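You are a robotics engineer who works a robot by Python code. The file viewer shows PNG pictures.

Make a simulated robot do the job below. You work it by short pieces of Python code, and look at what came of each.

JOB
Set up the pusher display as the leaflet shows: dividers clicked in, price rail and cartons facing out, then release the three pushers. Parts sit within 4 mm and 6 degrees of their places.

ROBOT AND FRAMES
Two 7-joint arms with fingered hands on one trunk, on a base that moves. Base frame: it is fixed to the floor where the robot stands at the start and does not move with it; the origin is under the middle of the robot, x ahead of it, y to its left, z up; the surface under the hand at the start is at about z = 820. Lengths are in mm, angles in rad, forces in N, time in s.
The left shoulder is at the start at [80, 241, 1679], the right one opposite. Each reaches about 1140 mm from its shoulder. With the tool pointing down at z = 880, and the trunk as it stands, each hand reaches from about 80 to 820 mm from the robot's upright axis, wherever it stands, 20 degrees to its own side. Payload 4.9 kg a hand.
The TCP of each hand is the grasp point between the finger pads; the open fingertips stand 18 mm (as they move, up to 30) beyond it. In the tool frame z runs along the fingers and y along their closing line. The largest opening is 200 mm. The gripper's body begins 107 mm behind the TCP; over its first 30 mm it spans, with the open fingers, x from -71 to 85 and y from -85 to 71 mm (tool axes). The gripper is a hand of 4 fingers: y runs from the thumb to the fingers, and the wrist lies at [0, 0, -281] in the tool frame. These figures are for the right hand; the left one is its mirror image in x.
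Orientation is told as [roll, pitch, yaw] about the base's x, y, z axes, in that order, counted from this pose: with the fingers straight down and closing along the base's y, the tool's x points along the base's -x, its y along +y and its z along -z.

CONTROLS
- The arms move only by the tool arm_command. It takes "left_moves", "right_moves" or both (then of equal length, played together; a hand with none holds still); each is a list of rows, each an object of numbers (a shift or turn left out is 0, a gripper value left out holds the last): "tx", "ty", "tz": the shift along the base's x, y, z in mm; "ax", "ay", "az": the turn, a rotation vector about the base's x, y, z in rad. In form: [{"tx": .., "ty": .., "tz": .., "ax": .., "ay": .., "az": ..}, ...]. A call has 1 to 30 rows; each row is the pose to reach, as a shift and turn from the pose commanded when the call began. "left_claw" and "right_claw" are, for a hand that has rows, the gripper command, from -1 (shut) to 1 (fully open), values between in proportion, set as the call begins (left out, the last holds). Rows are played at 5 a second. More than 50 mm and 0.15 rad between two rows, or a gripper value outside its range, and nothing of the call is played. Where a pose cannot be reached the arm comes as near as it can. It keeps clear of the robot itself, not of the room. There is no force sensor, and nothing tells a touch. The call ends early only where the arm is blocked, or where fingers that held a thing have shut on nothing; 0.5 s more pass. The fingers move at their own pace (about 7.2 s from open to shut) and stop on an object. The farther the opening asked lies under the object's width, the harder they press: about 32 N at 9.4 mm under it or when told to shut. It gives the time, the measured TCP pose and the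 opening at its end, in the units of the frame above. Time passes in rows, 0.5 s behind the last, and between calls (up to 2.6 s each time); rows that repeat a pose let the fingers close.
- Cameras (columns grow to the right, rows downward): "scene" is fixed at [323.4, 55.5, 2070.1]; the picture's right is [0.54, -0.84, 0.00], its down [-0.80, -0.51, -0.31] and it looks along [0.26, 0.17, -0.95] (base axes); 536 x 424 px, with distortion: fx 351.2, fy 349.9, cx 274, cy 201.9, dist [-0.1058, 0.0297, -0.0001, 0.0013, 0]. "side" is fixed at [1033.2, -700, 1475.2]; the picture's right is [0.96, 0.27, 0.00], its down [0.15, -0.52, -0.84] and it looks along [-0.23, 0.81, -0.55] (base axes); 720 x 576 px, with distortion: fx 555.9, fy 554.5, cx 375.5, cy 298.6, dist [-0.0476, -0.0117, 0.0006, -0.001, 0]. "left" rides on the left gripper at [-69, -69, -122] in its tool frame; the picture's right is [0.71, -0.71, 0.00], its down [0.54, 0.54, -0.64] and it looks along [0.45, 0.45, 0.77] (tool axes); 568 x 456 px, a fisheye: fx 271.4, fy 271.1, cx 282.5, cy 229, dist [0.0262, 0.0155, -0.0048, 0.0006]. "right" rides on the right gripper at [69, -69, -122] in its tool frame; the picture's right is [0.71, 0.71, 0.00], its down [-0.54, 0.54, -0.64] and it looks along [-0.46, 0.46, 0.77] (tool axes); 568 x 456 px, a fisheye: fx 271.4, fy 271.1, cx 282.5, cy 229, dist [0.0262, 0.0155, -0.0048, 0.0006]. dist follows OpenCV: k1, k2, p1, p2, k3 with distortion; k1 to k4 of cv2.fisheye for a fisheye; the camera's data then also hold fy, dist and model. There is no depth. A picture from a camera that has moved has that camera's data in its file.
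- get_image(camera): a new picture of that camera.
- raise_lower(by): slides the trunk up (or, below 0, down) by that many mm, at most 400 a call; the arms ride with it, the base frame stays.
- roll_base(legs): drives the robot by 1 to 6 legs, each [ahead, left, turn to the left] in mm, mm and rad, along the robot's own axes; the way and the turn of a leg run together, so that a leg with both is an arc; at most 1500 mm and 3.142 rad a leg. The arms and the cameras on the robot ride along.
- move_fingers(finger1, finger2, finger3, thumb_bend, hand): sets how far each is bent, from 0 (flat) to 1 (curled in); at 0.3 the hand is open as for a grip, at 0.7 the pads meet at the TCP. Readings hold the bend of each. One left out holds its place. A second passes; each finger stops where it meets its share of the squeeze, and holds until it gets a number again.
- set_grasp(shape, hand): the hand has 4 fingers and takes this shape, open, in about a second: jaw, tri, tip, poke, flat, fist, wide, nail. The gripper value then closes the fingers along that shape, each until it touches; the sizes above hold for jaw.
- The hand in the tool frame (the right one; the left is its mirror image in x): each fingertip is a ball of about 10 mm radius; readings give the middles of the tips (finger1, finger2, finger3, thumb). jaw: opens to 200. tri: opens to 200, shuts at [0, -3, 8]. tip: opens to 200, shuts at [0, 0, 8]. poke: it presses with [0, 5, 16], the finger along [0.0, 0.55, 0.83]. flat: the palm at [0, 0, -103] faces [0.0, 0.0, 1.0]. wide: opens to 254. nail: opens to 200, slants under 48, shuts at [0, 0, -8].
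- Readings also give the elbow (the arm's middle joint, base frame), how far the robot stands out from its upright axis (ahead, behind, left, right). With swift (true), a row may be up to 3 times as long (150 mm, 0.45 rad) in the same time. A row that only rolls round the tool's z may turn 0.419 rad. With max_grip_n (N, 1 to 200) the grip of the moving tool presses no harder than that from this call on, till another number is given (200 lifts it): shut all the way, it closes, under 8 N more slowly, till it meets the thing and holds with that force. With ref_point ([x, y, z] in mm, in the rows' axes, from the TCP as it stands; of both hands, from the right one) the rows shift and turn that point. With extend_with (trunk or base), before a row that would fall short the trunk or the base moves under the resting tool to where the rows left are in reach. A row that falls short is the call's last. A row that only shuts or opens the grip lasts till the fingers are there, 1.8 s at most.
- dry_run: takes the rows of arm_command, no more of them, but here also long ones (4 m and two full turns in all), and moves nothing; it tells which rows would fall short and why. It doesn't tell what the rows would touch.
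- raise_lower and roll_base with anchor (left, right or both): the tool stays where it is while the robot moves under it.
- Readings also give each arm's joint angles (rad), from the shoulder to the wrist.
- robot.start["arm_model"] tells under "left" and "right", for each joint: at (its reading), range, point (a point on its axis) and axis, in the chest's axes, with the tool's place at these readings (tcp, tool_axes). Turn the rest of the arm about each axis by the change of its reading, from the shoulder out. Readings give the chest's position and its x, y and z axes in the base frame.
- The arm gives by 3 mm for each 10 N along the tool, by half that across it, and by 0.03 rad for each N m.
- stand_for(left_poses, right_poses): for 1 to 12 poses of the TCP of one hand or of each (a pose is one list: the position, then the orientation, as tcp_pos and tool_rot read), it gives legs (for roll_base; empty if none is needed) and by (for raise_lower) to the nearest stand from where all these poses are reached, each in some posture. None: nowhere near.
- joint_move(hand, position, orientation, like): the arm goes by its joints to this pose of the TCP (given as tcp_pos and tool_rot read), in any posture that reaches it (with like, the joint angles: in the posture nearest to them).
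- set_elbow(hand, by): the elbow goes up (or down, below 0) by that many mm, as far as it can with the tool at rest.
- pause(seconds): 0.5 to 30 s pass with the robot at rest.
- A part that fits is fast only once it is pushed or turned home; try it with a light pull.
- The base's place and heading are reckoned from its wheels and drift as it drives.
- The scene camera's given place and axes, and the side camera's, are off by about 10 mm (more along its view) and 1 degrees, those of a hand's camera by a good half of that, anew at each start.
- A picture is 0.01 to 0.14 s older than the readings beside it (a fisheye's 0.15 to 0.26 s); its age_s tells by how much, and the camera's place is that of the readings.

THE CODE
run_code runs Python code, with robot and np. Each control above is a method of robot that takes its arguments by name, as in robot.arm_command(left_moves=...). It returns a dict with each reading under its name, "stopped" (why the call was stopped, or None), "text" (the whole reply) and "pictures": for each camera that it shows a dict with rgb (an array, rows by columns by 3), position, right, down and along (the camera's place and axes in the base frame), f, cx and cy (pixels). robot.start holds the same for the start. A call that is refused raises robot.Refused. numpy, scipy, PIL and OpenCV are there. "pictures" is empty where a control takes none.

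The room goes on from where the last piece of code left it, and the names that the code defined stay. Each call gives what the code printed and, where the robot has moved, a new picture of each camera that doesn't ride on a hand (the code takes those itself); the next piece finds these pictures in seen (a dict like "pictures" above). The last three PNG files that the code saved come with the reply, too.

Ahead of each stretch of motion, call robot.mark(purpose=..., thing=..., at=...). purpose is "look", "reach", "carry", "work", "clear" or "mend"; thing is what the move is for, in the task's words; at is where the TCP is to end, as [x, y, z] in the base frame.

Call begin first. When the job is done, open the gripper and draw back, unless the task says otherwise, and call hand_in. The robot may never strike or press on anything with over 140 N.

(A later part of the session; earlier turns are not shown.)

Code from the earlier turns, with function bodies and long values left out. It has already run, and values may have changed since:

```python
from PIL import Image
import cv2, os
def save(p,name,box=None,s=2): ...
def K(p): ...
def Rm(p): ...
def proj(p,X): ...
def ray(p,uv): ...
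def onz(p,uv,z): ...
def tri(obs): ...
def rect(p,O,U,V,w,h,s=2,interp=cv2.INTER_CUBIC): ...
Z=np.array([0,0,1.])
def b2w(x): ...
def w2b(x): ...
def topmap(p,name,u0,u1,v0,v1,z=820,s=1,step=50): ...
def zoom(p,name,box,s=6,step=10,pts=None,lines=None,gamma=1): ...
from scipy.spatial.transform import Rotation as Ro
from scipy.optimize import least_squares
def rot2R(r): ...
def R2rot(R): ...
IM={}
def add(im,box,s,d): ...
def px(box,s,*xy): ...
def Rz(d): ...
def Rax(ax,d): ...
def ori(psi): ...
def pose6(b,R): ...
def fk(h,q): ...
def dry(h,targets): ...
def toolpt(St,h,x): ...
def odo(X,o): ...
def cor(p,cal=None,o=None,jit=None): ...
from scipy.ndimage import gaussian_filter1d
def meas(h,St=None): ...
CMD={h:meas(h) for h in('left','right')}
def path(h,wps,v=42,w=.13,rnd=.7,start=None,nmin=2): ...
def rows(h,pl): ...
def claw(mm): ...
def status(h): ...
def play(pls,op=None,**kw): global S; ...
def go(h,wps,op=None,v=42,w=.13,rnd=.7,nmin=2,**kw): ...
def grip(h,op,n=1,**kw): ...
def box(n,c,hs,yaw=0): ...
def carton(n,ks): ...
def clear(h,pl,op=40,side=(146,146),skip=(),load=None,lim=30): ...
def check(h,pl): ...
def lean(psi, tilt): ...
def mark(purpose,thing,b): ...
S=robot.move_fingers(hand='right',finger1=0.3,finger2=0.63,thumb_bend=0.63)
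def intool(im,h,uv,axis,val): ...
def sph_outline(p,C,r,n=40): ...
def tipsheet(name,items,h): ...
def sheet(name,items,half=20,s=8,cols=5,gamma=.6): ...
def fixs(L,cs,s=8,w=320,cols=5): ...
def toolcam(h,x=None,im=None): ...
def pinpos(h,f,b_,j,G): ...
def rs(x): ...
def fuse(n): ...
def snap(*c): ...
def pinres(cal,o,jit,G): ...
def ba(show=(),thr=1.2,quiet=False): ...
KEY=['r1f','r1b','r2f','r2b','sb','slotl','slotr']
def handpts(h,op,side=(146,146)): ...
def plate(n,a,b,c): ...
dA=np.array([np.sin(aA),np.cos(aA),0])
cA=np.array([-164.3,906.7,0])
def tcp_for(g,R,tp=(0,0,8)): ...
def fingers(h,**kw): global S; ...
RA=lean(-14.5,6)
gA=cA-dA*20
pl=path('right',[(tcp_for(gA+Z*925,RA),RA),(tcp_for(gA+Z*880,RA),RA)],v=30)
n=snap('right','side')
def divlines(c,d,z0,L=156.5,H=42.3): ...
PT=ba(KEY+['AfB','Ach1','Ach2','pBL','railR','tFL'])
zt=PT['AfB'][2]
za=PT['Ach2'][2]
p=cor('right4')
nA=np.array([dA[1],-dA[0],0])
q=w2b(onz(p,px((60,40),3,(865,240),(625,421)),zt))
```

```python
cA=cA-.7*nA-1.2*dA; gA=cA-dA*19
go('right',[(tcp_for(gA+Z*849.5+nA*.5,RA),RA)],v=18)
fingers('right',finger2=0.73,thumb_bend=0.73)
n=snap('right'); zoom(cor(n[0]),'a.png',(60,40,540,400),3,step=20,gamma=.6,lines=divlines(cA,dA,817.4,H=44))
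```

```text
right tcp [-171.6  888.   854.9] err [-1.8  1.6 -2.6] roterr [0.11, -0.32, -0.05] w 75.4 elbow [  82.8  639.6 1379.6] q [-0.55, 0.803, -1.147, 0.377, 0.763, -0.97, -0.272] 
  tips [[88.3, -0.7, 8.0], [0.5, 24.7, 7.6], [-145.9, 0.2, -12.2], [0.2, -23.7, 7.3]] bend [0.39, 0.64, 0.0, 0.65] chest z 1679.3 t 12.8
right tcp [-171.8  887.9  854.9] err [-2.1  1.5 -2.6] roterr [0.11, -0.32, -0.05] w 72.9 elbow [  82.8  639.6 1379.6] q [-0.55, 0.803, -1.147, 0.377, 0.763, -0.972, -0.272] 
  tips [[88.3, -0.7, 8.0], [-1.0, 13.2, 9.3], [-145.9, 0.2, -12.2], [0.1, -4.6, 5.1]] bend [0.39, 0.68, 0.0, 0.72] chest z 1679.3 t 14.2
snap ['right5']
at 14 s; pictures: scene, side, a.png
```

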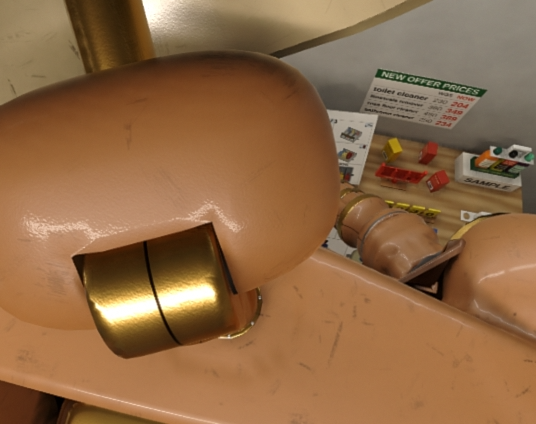

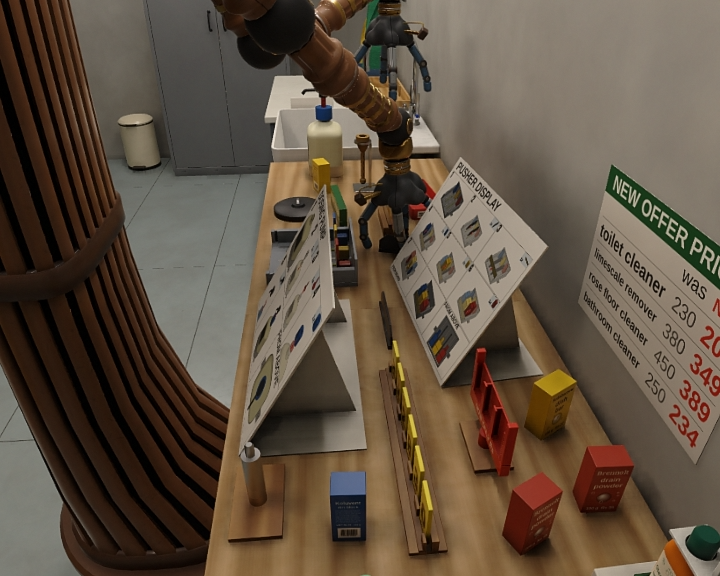

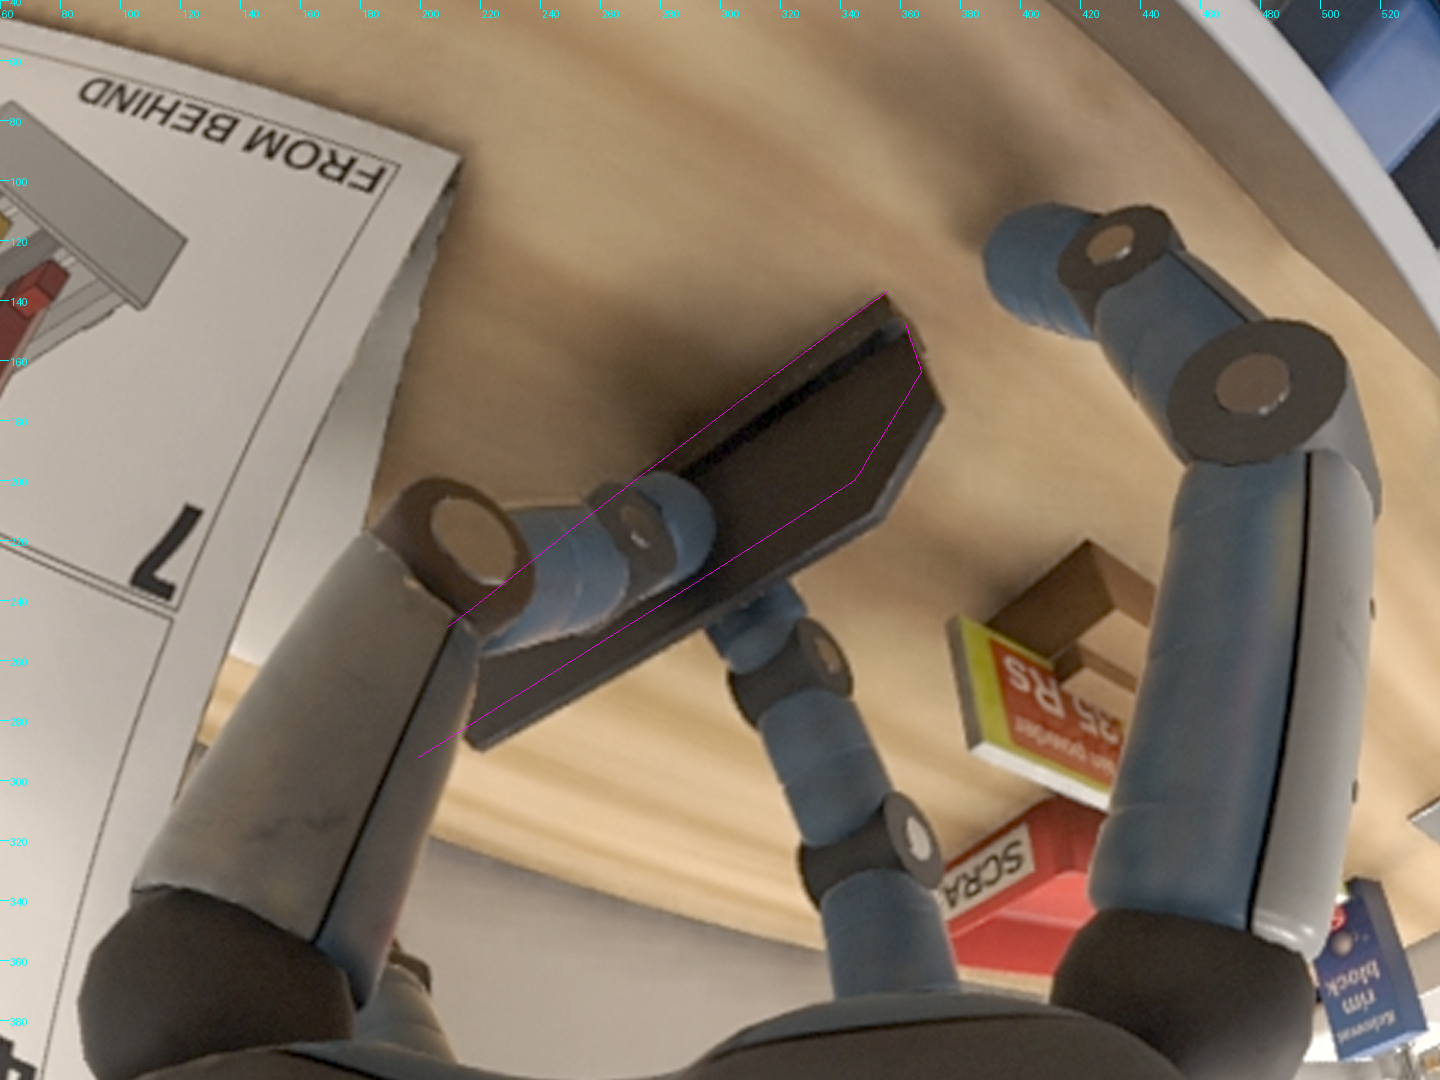

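```python
# divider frame: x lateral (right), y along (back), z up, origin bottom centre
FA=np.array([nA,dA,Z])
p4=cor('right4')
DM={'fb':(w2b(onz(p4,px((60,40),3,(865,240)),zt))[0]-cA-Z*zt)@FA.T,
    'c1':(w2b(onz(p4,px((60,40),3,(903,314)),PT['Ach1'][2]))[0]-cA-Z*zt)@FA.T,
    'c2':(w2b(onz(p4,px((60,40),3,(843,400)),za))[0]-cA-Z*zt)@FA.T,
    'c3':(w2b(onz(p4,px((60,40),3,(488,650)),za))[0]-cA-Z*zt)@FA.T}
print(DM)
def pnp(p,M,uv,c0,F0,sig=(5,5,5,.2,.2,.2),spx=.4):
    M=np.array(M); sig=np.array(sig)
    def f(x): 
        F=F0@Ro.from_rotvec(x[3:]@F0).as_matrix().T; return c0+x[:3]@F0,F
    def r(x):
        c,F=f(x*sig); return np.r_[((proj(p,b2w(c+M@F))-uv)/spx).ravel(),x]
    s=least_squares(r,np.zeros(6)); x=s.x*sig
    print('pnp shift',x[:3],'rot',np.degrees(x[3:]),'res',s.fun[:-6]*spx,'sd',np.sqrt(np.diag(np.linalg.inv(s.jac.T@s.jac)))*sig*[1,1,1,57,57,57]); return f(x)
uv=px((60,40),3,(887,294),(946,410),(886,522),(483,752))
c5,F5=pnp(cor('right5'),list(DM.values()),uv,cA+Z*(zt+.5),FA,sig=(5,1,1,.03,.2,.1))
def totool(im,c,F): return IM[im]['toolR'].T@(b2w(c)-IM[im]['tcp']),b2w(F)@IM[im]['toolR']
ct,Ft=totool('right5',c5,F5); print(ct,Ft.round(3).tolist())
zoom(cor('right5'),'a.png',(320,120,400,230),10,gamma=.45)
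```

```text
{'fb': array([  5.1, -77.8,   0. ]), 'c1': array([ -2.7, -77.8,  27.2]), 'c2': array([ -2. , -60.2,  44.1]), 'c3': array([-1.6, 60.2, 44.1])}
pnp shift [ 0.4 -0.2  0.7] rot [ -0.5 -11.4  -0.5] res [-0.1  0.6 -0.  -0.9  0.1  0.5 -0.  -0.2] sd [0.5 0.3 0.4 0.3 0.7 0.3]
[-15.3  -1.9  37.4] [[-0.014, -0.981, -0.193], [-0.993, -0.009, 0.115], [-0.114, 0.193, -0.974]]
at 14 s; pictures: a.png
```

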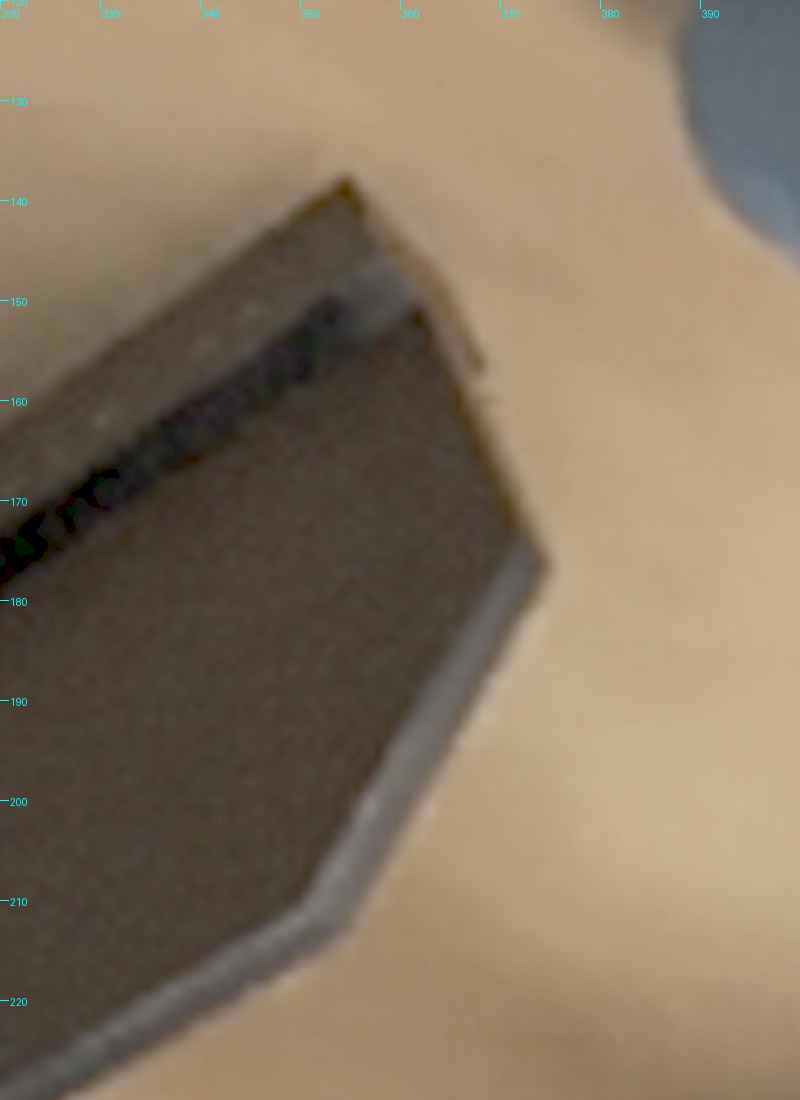

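```python
def hold_pose(ct,Ft,c,F):   # tool pose that puts the held thing at c, F (bench axes)
    R=b2w(F).T@Ft; u_,_,v_=np.linalg.svd(R); R=u_@v_
    return np.array(c,float)-w2b(R@ct),R
FT=Rz(1.0).T
p1,R1=hold_pose(ct,Ft,[-174.7,661.9,828.5],FT); print(p1,w2b(R1[:,2])*100)
clear('right',[(p1,R1)],6,side=(88,146),lim=25)
p0,R_=CMD['right']
pl=path('right',[(p0+[0,-2,60],R_),(p0+[-3,-25,115],R_),(p1+[0,25,110],R1),(p1+[0,0,85],R1),(p1+[0,0,45],R1)],v=32)
dl=np.array([[x,y,z] for x in(-5,5) for y in np.linspace(-78,78,17) for z in(0,8)])
clear('right',pl,6,side=(88,146),load=ct+dl@Ft,lim=20,skip=['bench'])
mark('carry','first divider',p1)
play({'right':pl})
n=snap('right','side','left'); zoom(cor(n[0]),'a.png',(100,0,568,360),3.3,step=20,gamma=.6); zoom(IM[n[1]],'b.png',(250,120,430,300),6,gamma=.7);zoom(IM[n[2]],'c.png',(420,0,568,150),6,gamma=.7)
```

```text
[-169.2  642.5  863.5] [-19.5  11.2 -97.4]
clear 1 {'bench': (17, 'f1tip', 0), 'backwall': (7, 'f3tip', 0), 'py': (14, 'f3b', 0)}
clear 14 {'leafP': (18, 'tha', 0), 'rail': (18, 'f2b', 0), 'pb': (7, 'load', 13), 'py': (14, 'load', 11), 'backwall': (18, 'load', 12)}
right tcp [-170.   641.4  906.7] err [-0.8 -1.1 -1.8] roterr [0.19, -0.1, -0.07] w 72.9 elbow [ 288.   553.1 1266.4] q [0.241, 0.407, -1.738, 1.524, 0.298, -1.255, -0.082] 
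  tips [[88.3, -0.7, 8.0], [-1.0, 13.2, 9.3], [-145.9, 0.2, -12.2], [0.7, -3.9, 5.6]] bend [0.39, 0.68, 0.0, 0.72] chest z 1679.4 t 17.5
snap ['right6', 'side6', 'left6']
at 17 s; pictures: scene, side, a.png, b.png, c.png
```

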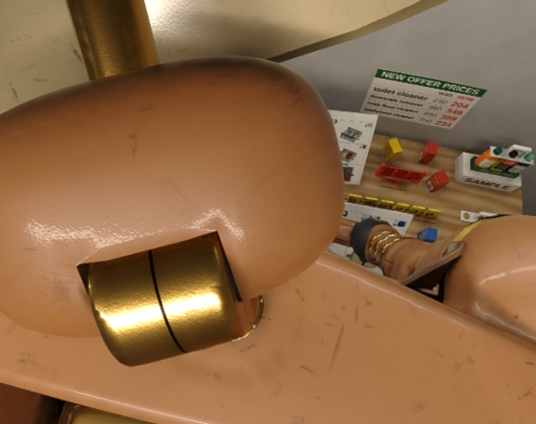

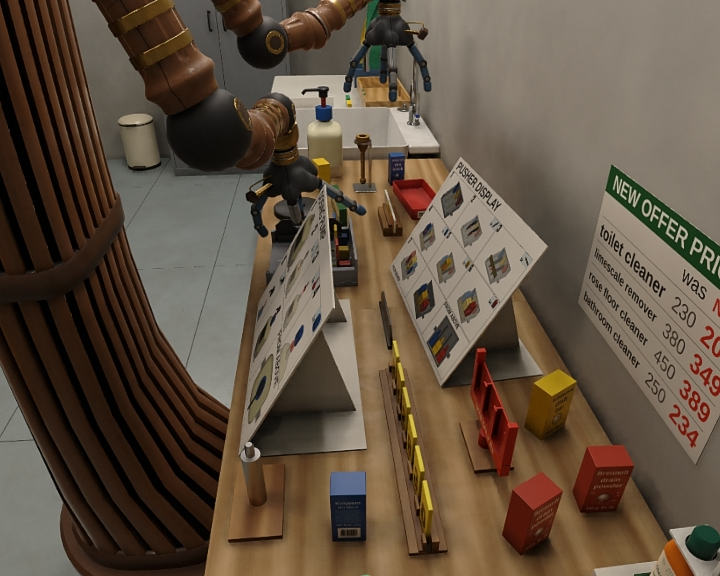

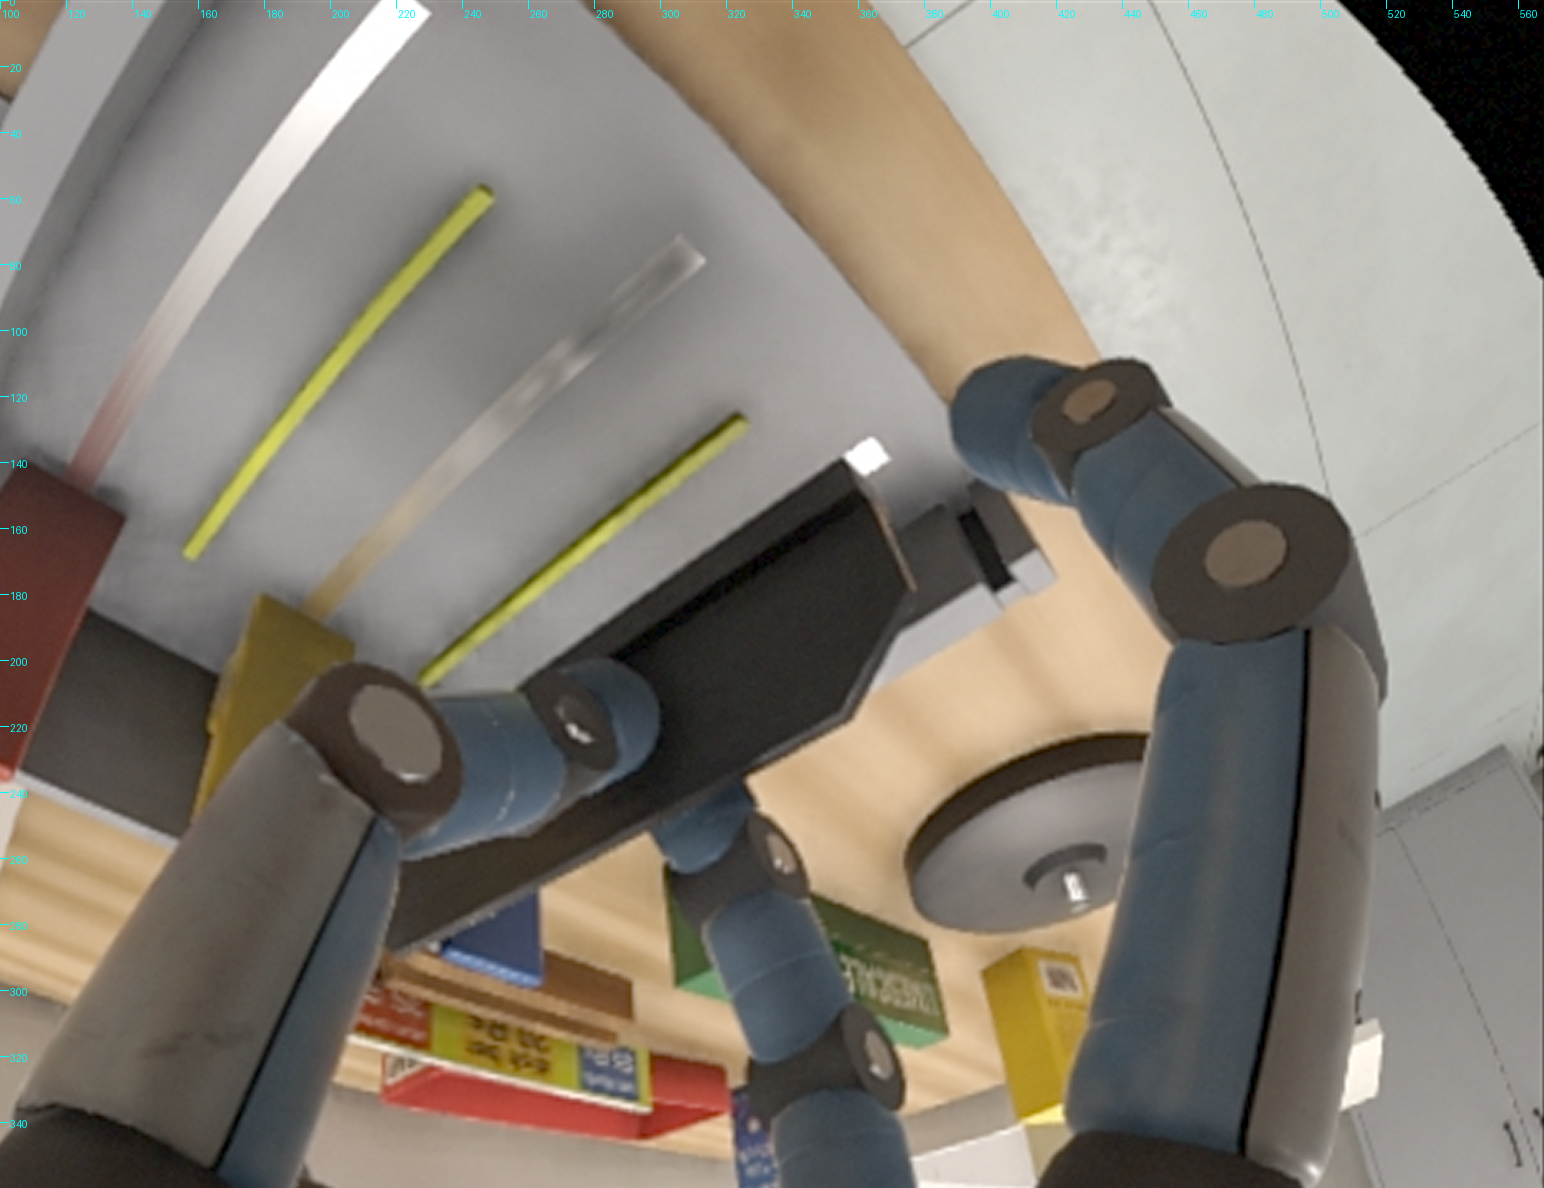

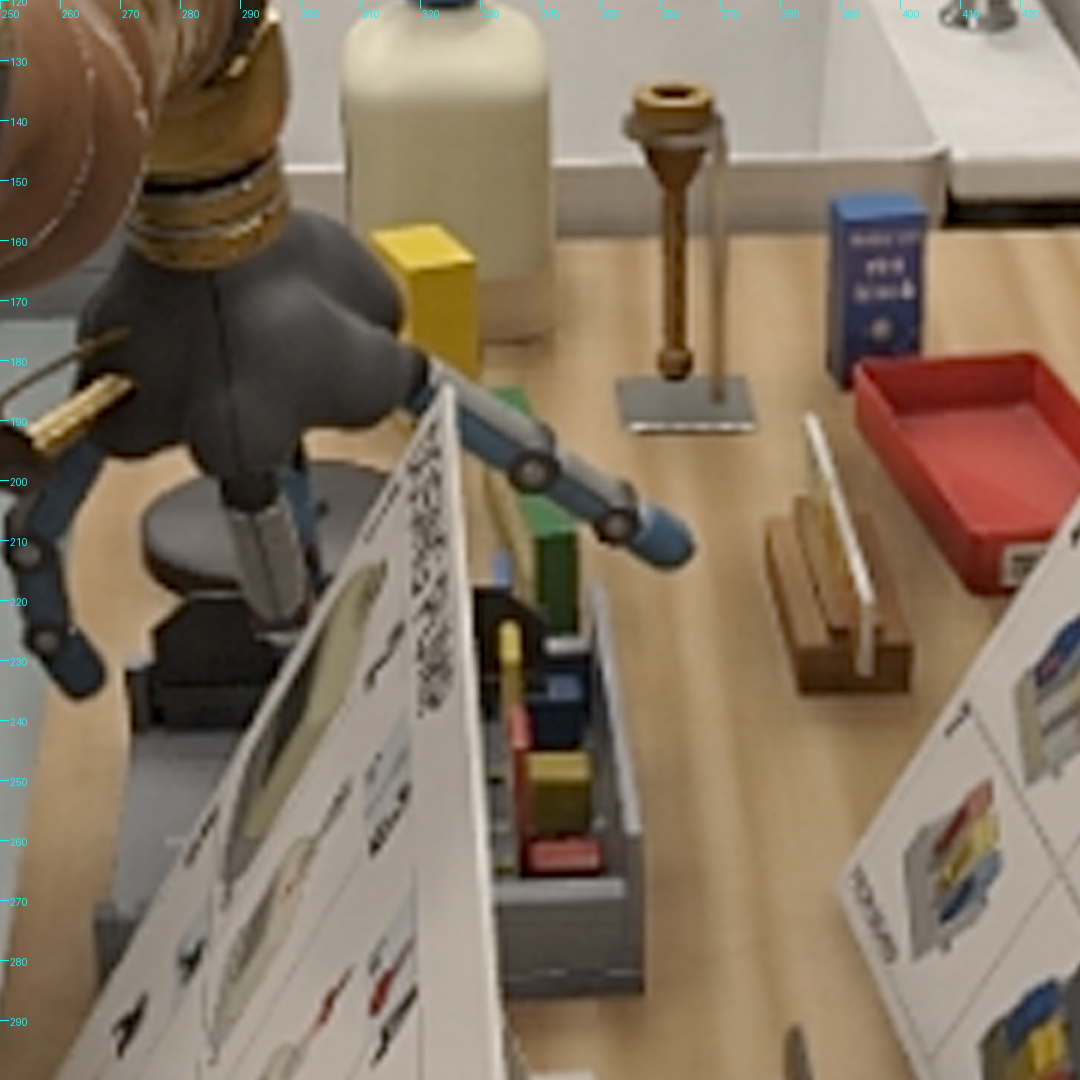

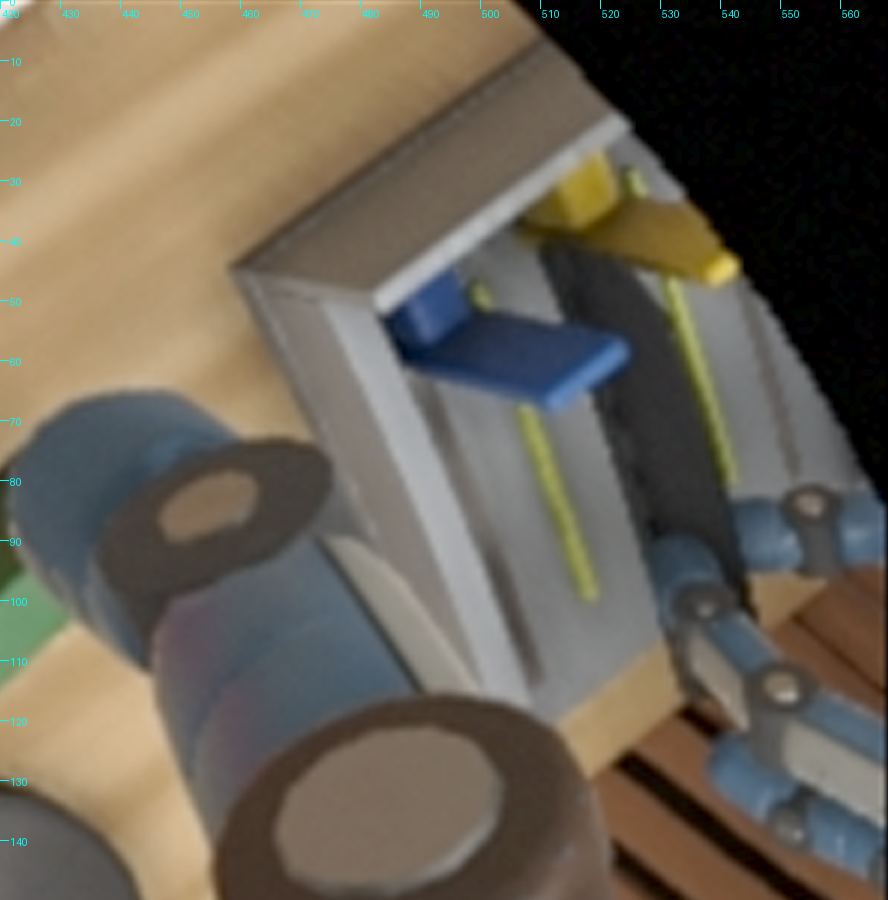

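```python
add('right6',(100,0),3.3,dict(r2f=(489,193),r2b=(188,559),r1f=(746,423),sy=(693,248),sb=(881,446),slotl=(1007,594),dpin=(1077,903),railL=(651,1109)))
PT=ba(KEY+['sy','sr','tFL','bwl','bwr','tyBL','tyBR'])
zoom(IM['right6'],'a.png',(300,105,430,235),10,gamma=.5)
zoom(IM['right6'],'b.png',(120,30,270,220),7,gamma=.8)
topmap(cor('right6'),'c.png',-250,-50,560,760,z=PT['r1f'][2],s=6,step=10);
```

```text
scene [ 6.5 -6.8 -8.7] [0.69, 0.75, -1.04] +- [2.7 3.3 2.3]
side [ 7.  -0.7  8.3] [-0.02, -0.31, -0.85] +- [1.5 1.3 2.2]
left [-5.4  5.1  0.5] [0.28, 0.57, 0.19] +- [0.3 0.9 1.1]
right [-2.8 -4.7 -5.3] [-0.03, -0.31, -0.1] +- [0.3 0.9 1.1]
odo [ 2.6 -2.6] 0.62 median px 0.15 G [100.8 -62.4 126.7 -29.9  93.2 -55.5 106.8 -16.2  67.  -44.8  40.7 -12.5  10.8  10.   10.8]
b2a [563.1 697.8 911. ] +- [1.  1.5 1.4] [('scene0', 1.3)]
bwl [-244.6  761.5  886. ] +- [0.5 0.6 1.4] []
bwr [-25.6 765.1 887.3] +- [0.7 0.9 1.8] []
pb [-205.9  722.4  910.4] +- [0.5 0.6 1.4] [('side0', 1.4)]
r1b [-175.8  720.9  833.7] +- [0.6 0.6 1.4] []
r1f [-174.   602.7  833.6] +- [0.6 0.7 1.4] []
r2b [-101.2  721.9  833.6] +- [0.8 0.8 1.5] []
r2f [-99.3 603.6 833.6] +- [0.5 0.7 1.4] []
sb [-204.   583.9  828.8] +- [0.6 0.8 1.5] []
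slotl [-233.2  577.3  862.3] +- [0.7 0.8 1.5] []
slotr [-31.6 581.9 862.2] +- [0.9 1.2 1.5] []
sr [-65.  585.6 828.9] +- [0.7 0.8 1.5] []
sy [-136.4  585.4  828.9] +- [0.6 0.7 1.5] []
tFL [-865.4  517.5  817.3] +- [1.8 1.9 1.4] []
tyBL [-244.6  763.8  819.6] +- [0.8 0.9 2.4] []
tyBR [-26.2 767.1 818.9] +- [0.8 1.1 2. ] []
at 17 s; pictures: a.png, b.png, c.png
```

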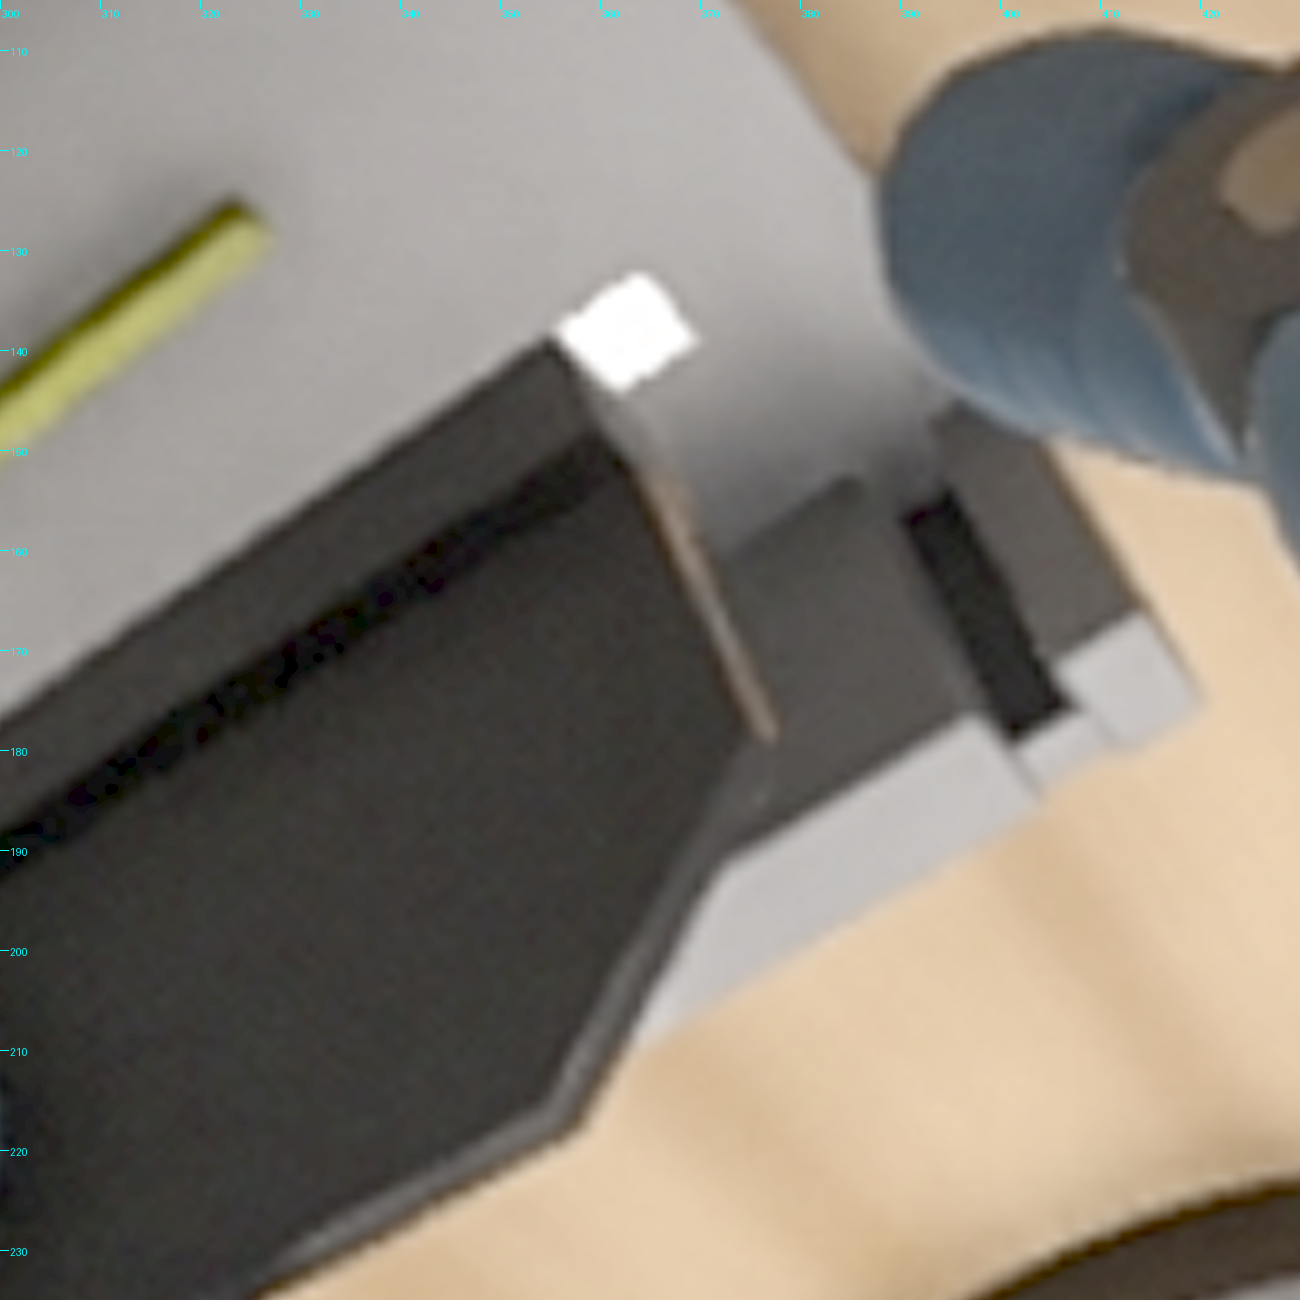

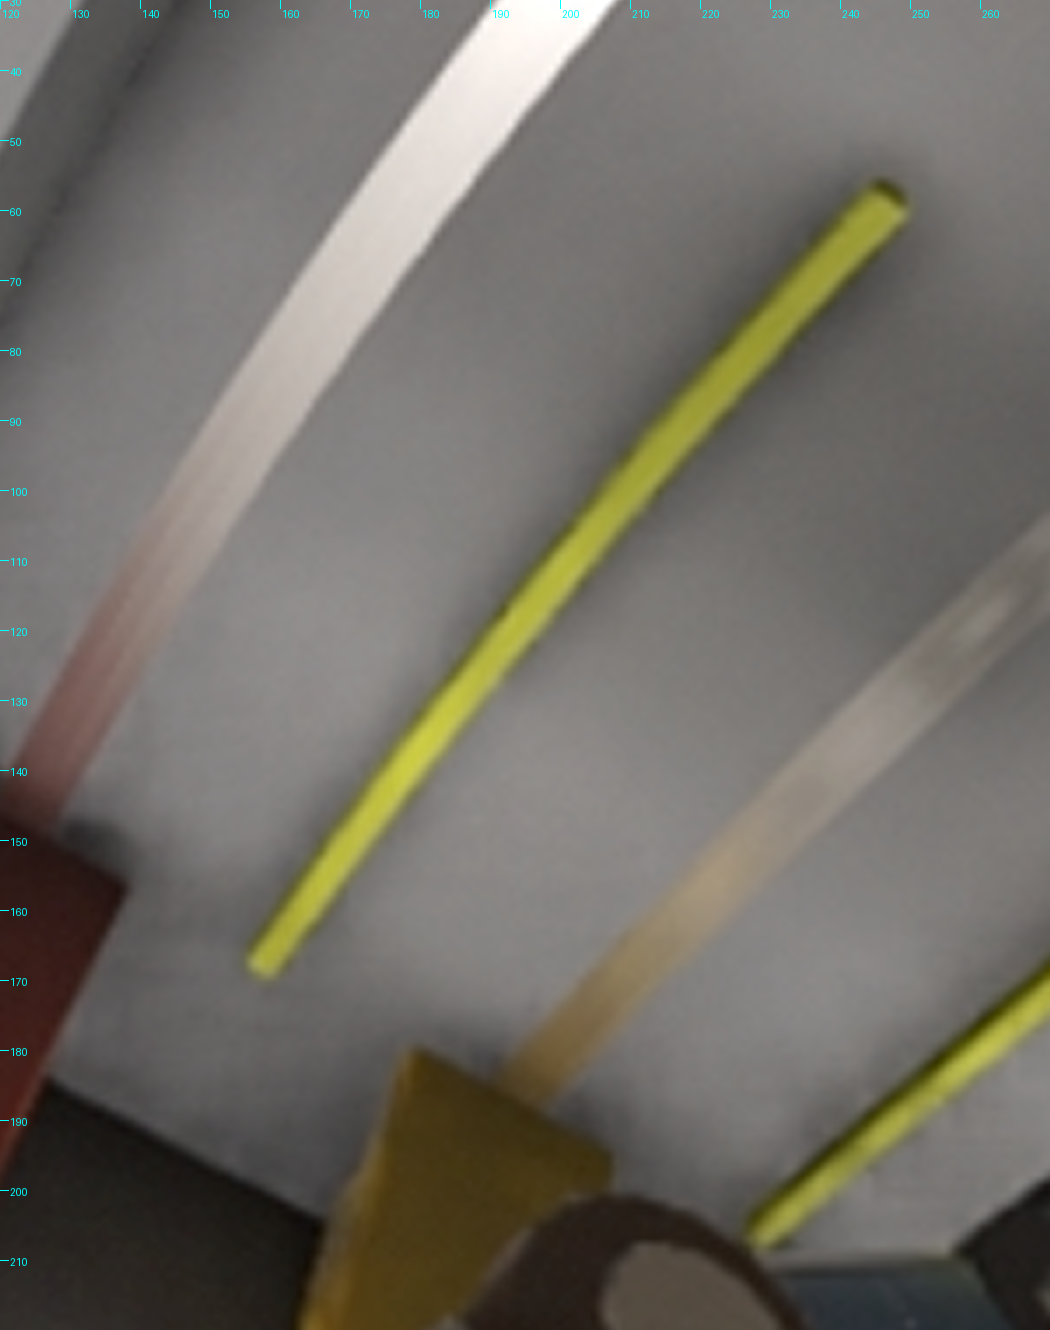

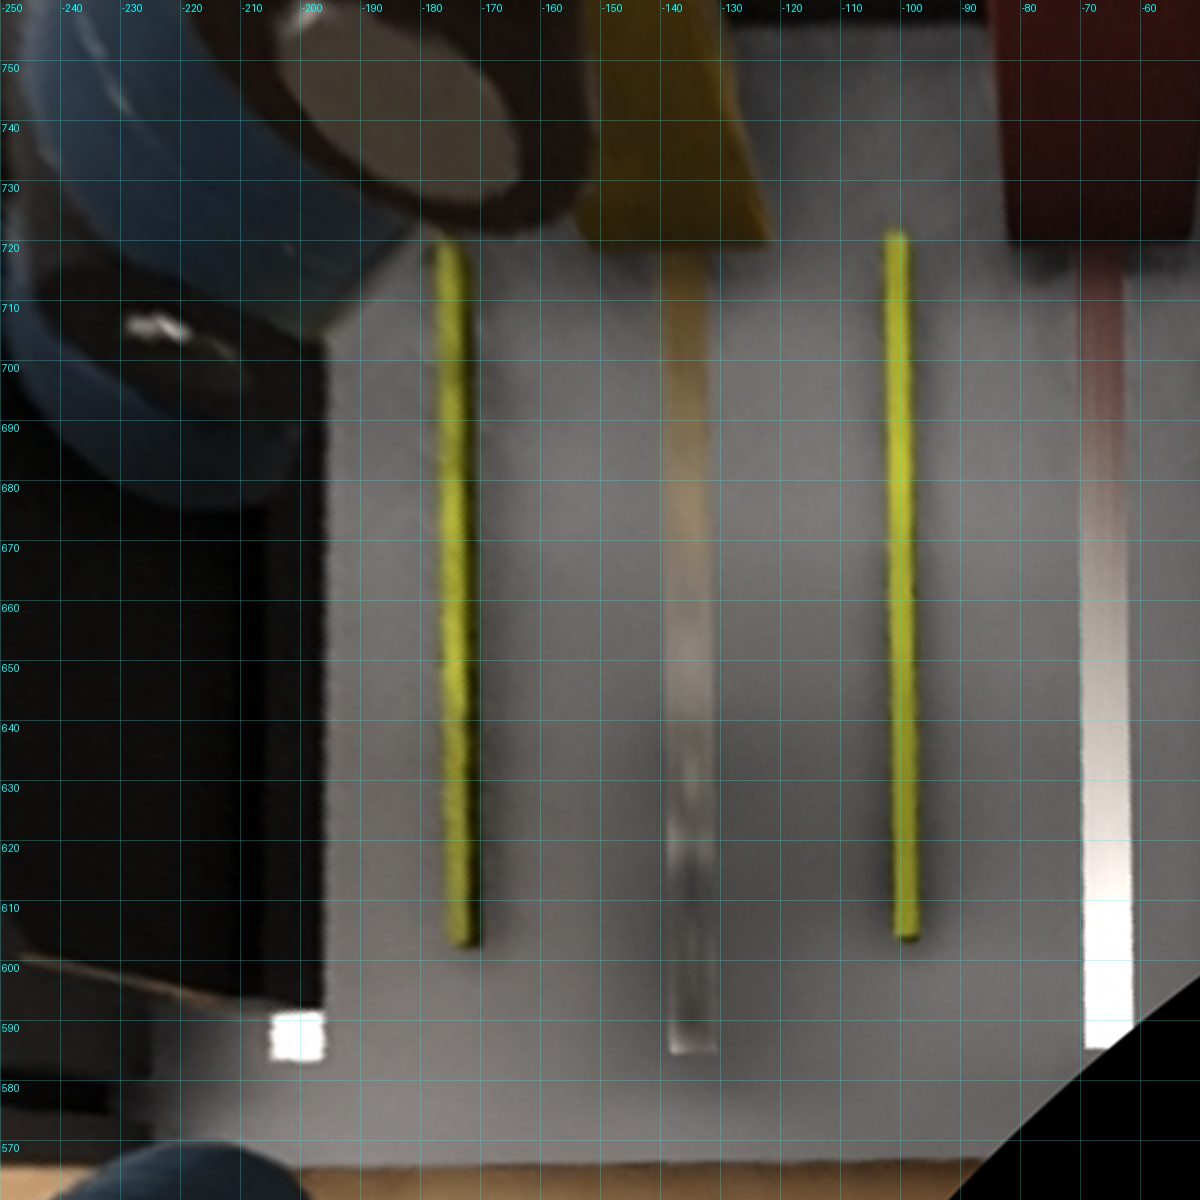

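```python
from scipy.ndimage import map_coordinates
def edgepts(p,a,b,n=14,rng=3,sign=0):
    # sub-pixel edge points near the image of the bench-frame segment a-b
    X=b2w(np.linspace(a,b,n)); q=proj(p,X); t=proj(p,X+b2w(b-a)*1e-3)-q; t/=np.linalg.norm(t,axis=1)[:,None]; nn=t[:,::-1]*[1,-1]
    s=np.arange(-rng-1,rng+1.01,.1); out=[]
    I=p['rgb'].astype(float)
    for q0,t0,n0 in zip(q,t,nn):
        xy=q0+s[:,None,None]*n0+np.linspace(-2,2,5)[None,:,None]*t0
        v=np.stack([map_coordinates(I[...,k],[xy[...,1],xy[...,0]],order=1).mean(1) for k in range(3)],1)
        g=gaussian_filter1d(v,6,axis=0,order=1); g=np.linalg.norm(g,axis=1) if not sign else sign*g.sum(1)
        g[abs(s)>rng]=-9; out.append(q0+n0*s[g.argmax()])
    return np.array(out)
def fitpose(c0,F0,pts=(),lines=(),sig=(5,5,5,.1,.1,.1),verbose=True):
    sig=np.array(sig); rays=[ray(p,uv) for p,_,_,uv,_ in lines]
    def f(x): return c0+x[:3]@F0,F0@Ro.from_rotvec(x[3:]@F0).as_matrix().T
    def parts(x):
        c,F=f(x*sig); o=[(proj(p,b2w(c+np.array(m)@F))[0]-uv)/s for p,m,uv,s in pts]
        for (p,a,b,uv,s),d in zip(lines,rays):
            nn=np.cross(b2w(c+np.array(a)@F)-p['position'],b2w(c+np.array(b)@F)-p['position']); nn/=np.linalg.norm(nn)
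            o.append(d@nn*p['f']/s/np.sqrt(max(len(d)/3,1)))
        return o
    s=least_squares(lambda x:np.concatenate(parts(x)+[x]),np.zeros(6),loss='soft_l1',f_scale=1.5); x=s.x*sig
    if verbose: print('fit shift',x[:3],'rot',np.degrees(x[3:]),'sd',np.sqrt(np.diag(np.linalg.inv(s.jac.T@s.jac)))*sig*[1,1,1,57,57,57],'res',np.array([np.linalg.norm(o) for o in parts(s.x)]))
    return f(x)
def fromtool(im,ct,Ft): return w2b(IM[im]['tcp']+IM[im]['toolR']@ct),w2b(Ft@IM[im]['toolR'].T)
pR=cor('right6'); pS=dict(cor('side0'),rgb=IM['side6']['rgb']); pL=dict(cor('left1'),rgb=IM['left6']['rgb'])
print('left view shift',cv2.phaseCorrelate(IM['left1']['rgb'][20:240,200:400,1].astype(np.float32),IM['left6']['rgb'][20:240,200:400,1].astype(np.float32)))
D=dict(fb=[5.1,-77.8,0],c1=[-1.8,-77.8,28],c2=[-1.8,-60.2,44.1],c3=[-1.8,60.2,44.1])
c6,F6=fromtool('right6',ct,Ft)
pts=[(pR,D['fb'],[355,138.3],.5),(pR,D['c1'],[377.9,179],1),(pR,D['c2'],[358.2,217.8],.5)]
c6,F6=fitpose(c6,F6,pts,sig=(1,1,1,.02,.02,.02))
def L_(p,c,F,a,b,s=.4,**k): return (p,a,b,edgepts(p,c+np.array(a)@F,c+np.array(b)@F,**k),s)
ln=[L_(pR,c6,F6,[5.1,-74,0],[5.1,5,0]),L_(pR,c6,F6,[-1.8,-57,44.1],[-1.8,-38,44.1],n=6),L_(pR,c6,F6,[-1.8,-8,44.1],[-1.8,15,44.1],n=6,rng=5)]
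ps=[(pS,m,px((250,120),6,xy)[0],.6) for m,xy in[([0,-77.8,28],(152,632)),([0,-60.2,44.1],(183,598)),([5,-77.8,0],(155,729)),([0,60.2,44.1],(505,588)),([0,77.8,28],(546,617))]]
lnL=[L_(pL,c6,F6,[-5.1,-30,0],[-5.1,20,0],s=.7,n=8)]
ca,Fa=fitpose(c6,F6,pts,ln); print(ca,np.degrees(Ro.from_matrix(Fa.T).as_rotvec()))
ca,Fa=fitpose(c6,F6,pts+ps,ln); print(ca,np.degrees(Ro.from_matrix(Fa.T).as_rotvec()))
ca,Fa=fitpose(c6,F6,pts+ps,ln+lnL); print(ca,np.degrees(Ro.from_matrix(Fa.T).as_rotvec()))
def dwire(c,F):
    o=[]
    for sx in(-1,1):
        q=[[1.8*sx,-77.8,9],[1.8*sx,-77.8,28],[1.8*sx,-60.2,44.1],[1.8*sx,60.2,44.1],[1.8*sx,77.8,28],[1.8*sx,77.8,9]]
        o+=list(zip(q[:-1],q[1:]))+[([5.1*sx,-77.8,0],[5.1*sx,77.8,0])]
    return [(b2w(c+np.array(a)@F),b2w(c+np.array(b)@F)) for a,b in o]
zoom(pR,'a.png',(190,110,400,310),6,gamma=.5,lines=dwire(ca,Fa)); zoom(pL,'b.png',(480,20,568,120),9,gamma=.7,lines=dwire(ca,Fa)+[(PT['r1f'],PT['r1b'])]); zoom(pS,'c.png',(260,200,360,260),10,gamma=.6,lines=dwire(ca,Fa))
```

```text
left view shift ((0.3164632306403661, 0.6852803693972049), 1.026795985921224)
fit shift [0.2 0.1 0.9] rot [-0.4 -4.3  1.1] sd [0.9 0.5 1.1 0.6 1.3 0.8] res [1.2 1.7 0.4]
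fit shift [ 2.3  0.1 -1.4] rot [-0.7 -3.4 -1.4] sd [1.6 0.5 1.7 0.8 1.4 1. ] res [0.5 1.4 0.6 1.1 0.5 0.8]
[-172.9  661.8  871.2] [-0.8 -7.7  0.6]
fit shift [ 3.3 -0.  -0.2] rot [-0.1 -2.5 -2. ] sd [1.1 0.4 1.2 0.6 1.  0.8] res [0.5 1.4 0.4 0.8 3.2 6.3 0.9 1.9 1.2 0.7 0.9]
[-172.   661.8  872.5] [-0.2 -6.9  0. ]
fit shift [ 2.8  0.  -0.8] rot [-0.3 -2.9 -1.7] sd [0.6 0.4 0.6 0.4 0.7 0.6] res [0.5 1.4 0.5 0.8 3.3 6.2 0.6 2.2 1.1 0.7 0.9 0.4]
[-172.5  661.8  871.9] [-0.4 -7.3  0.3]
at 17 s; pictures: a.png, b.png, c.png
```

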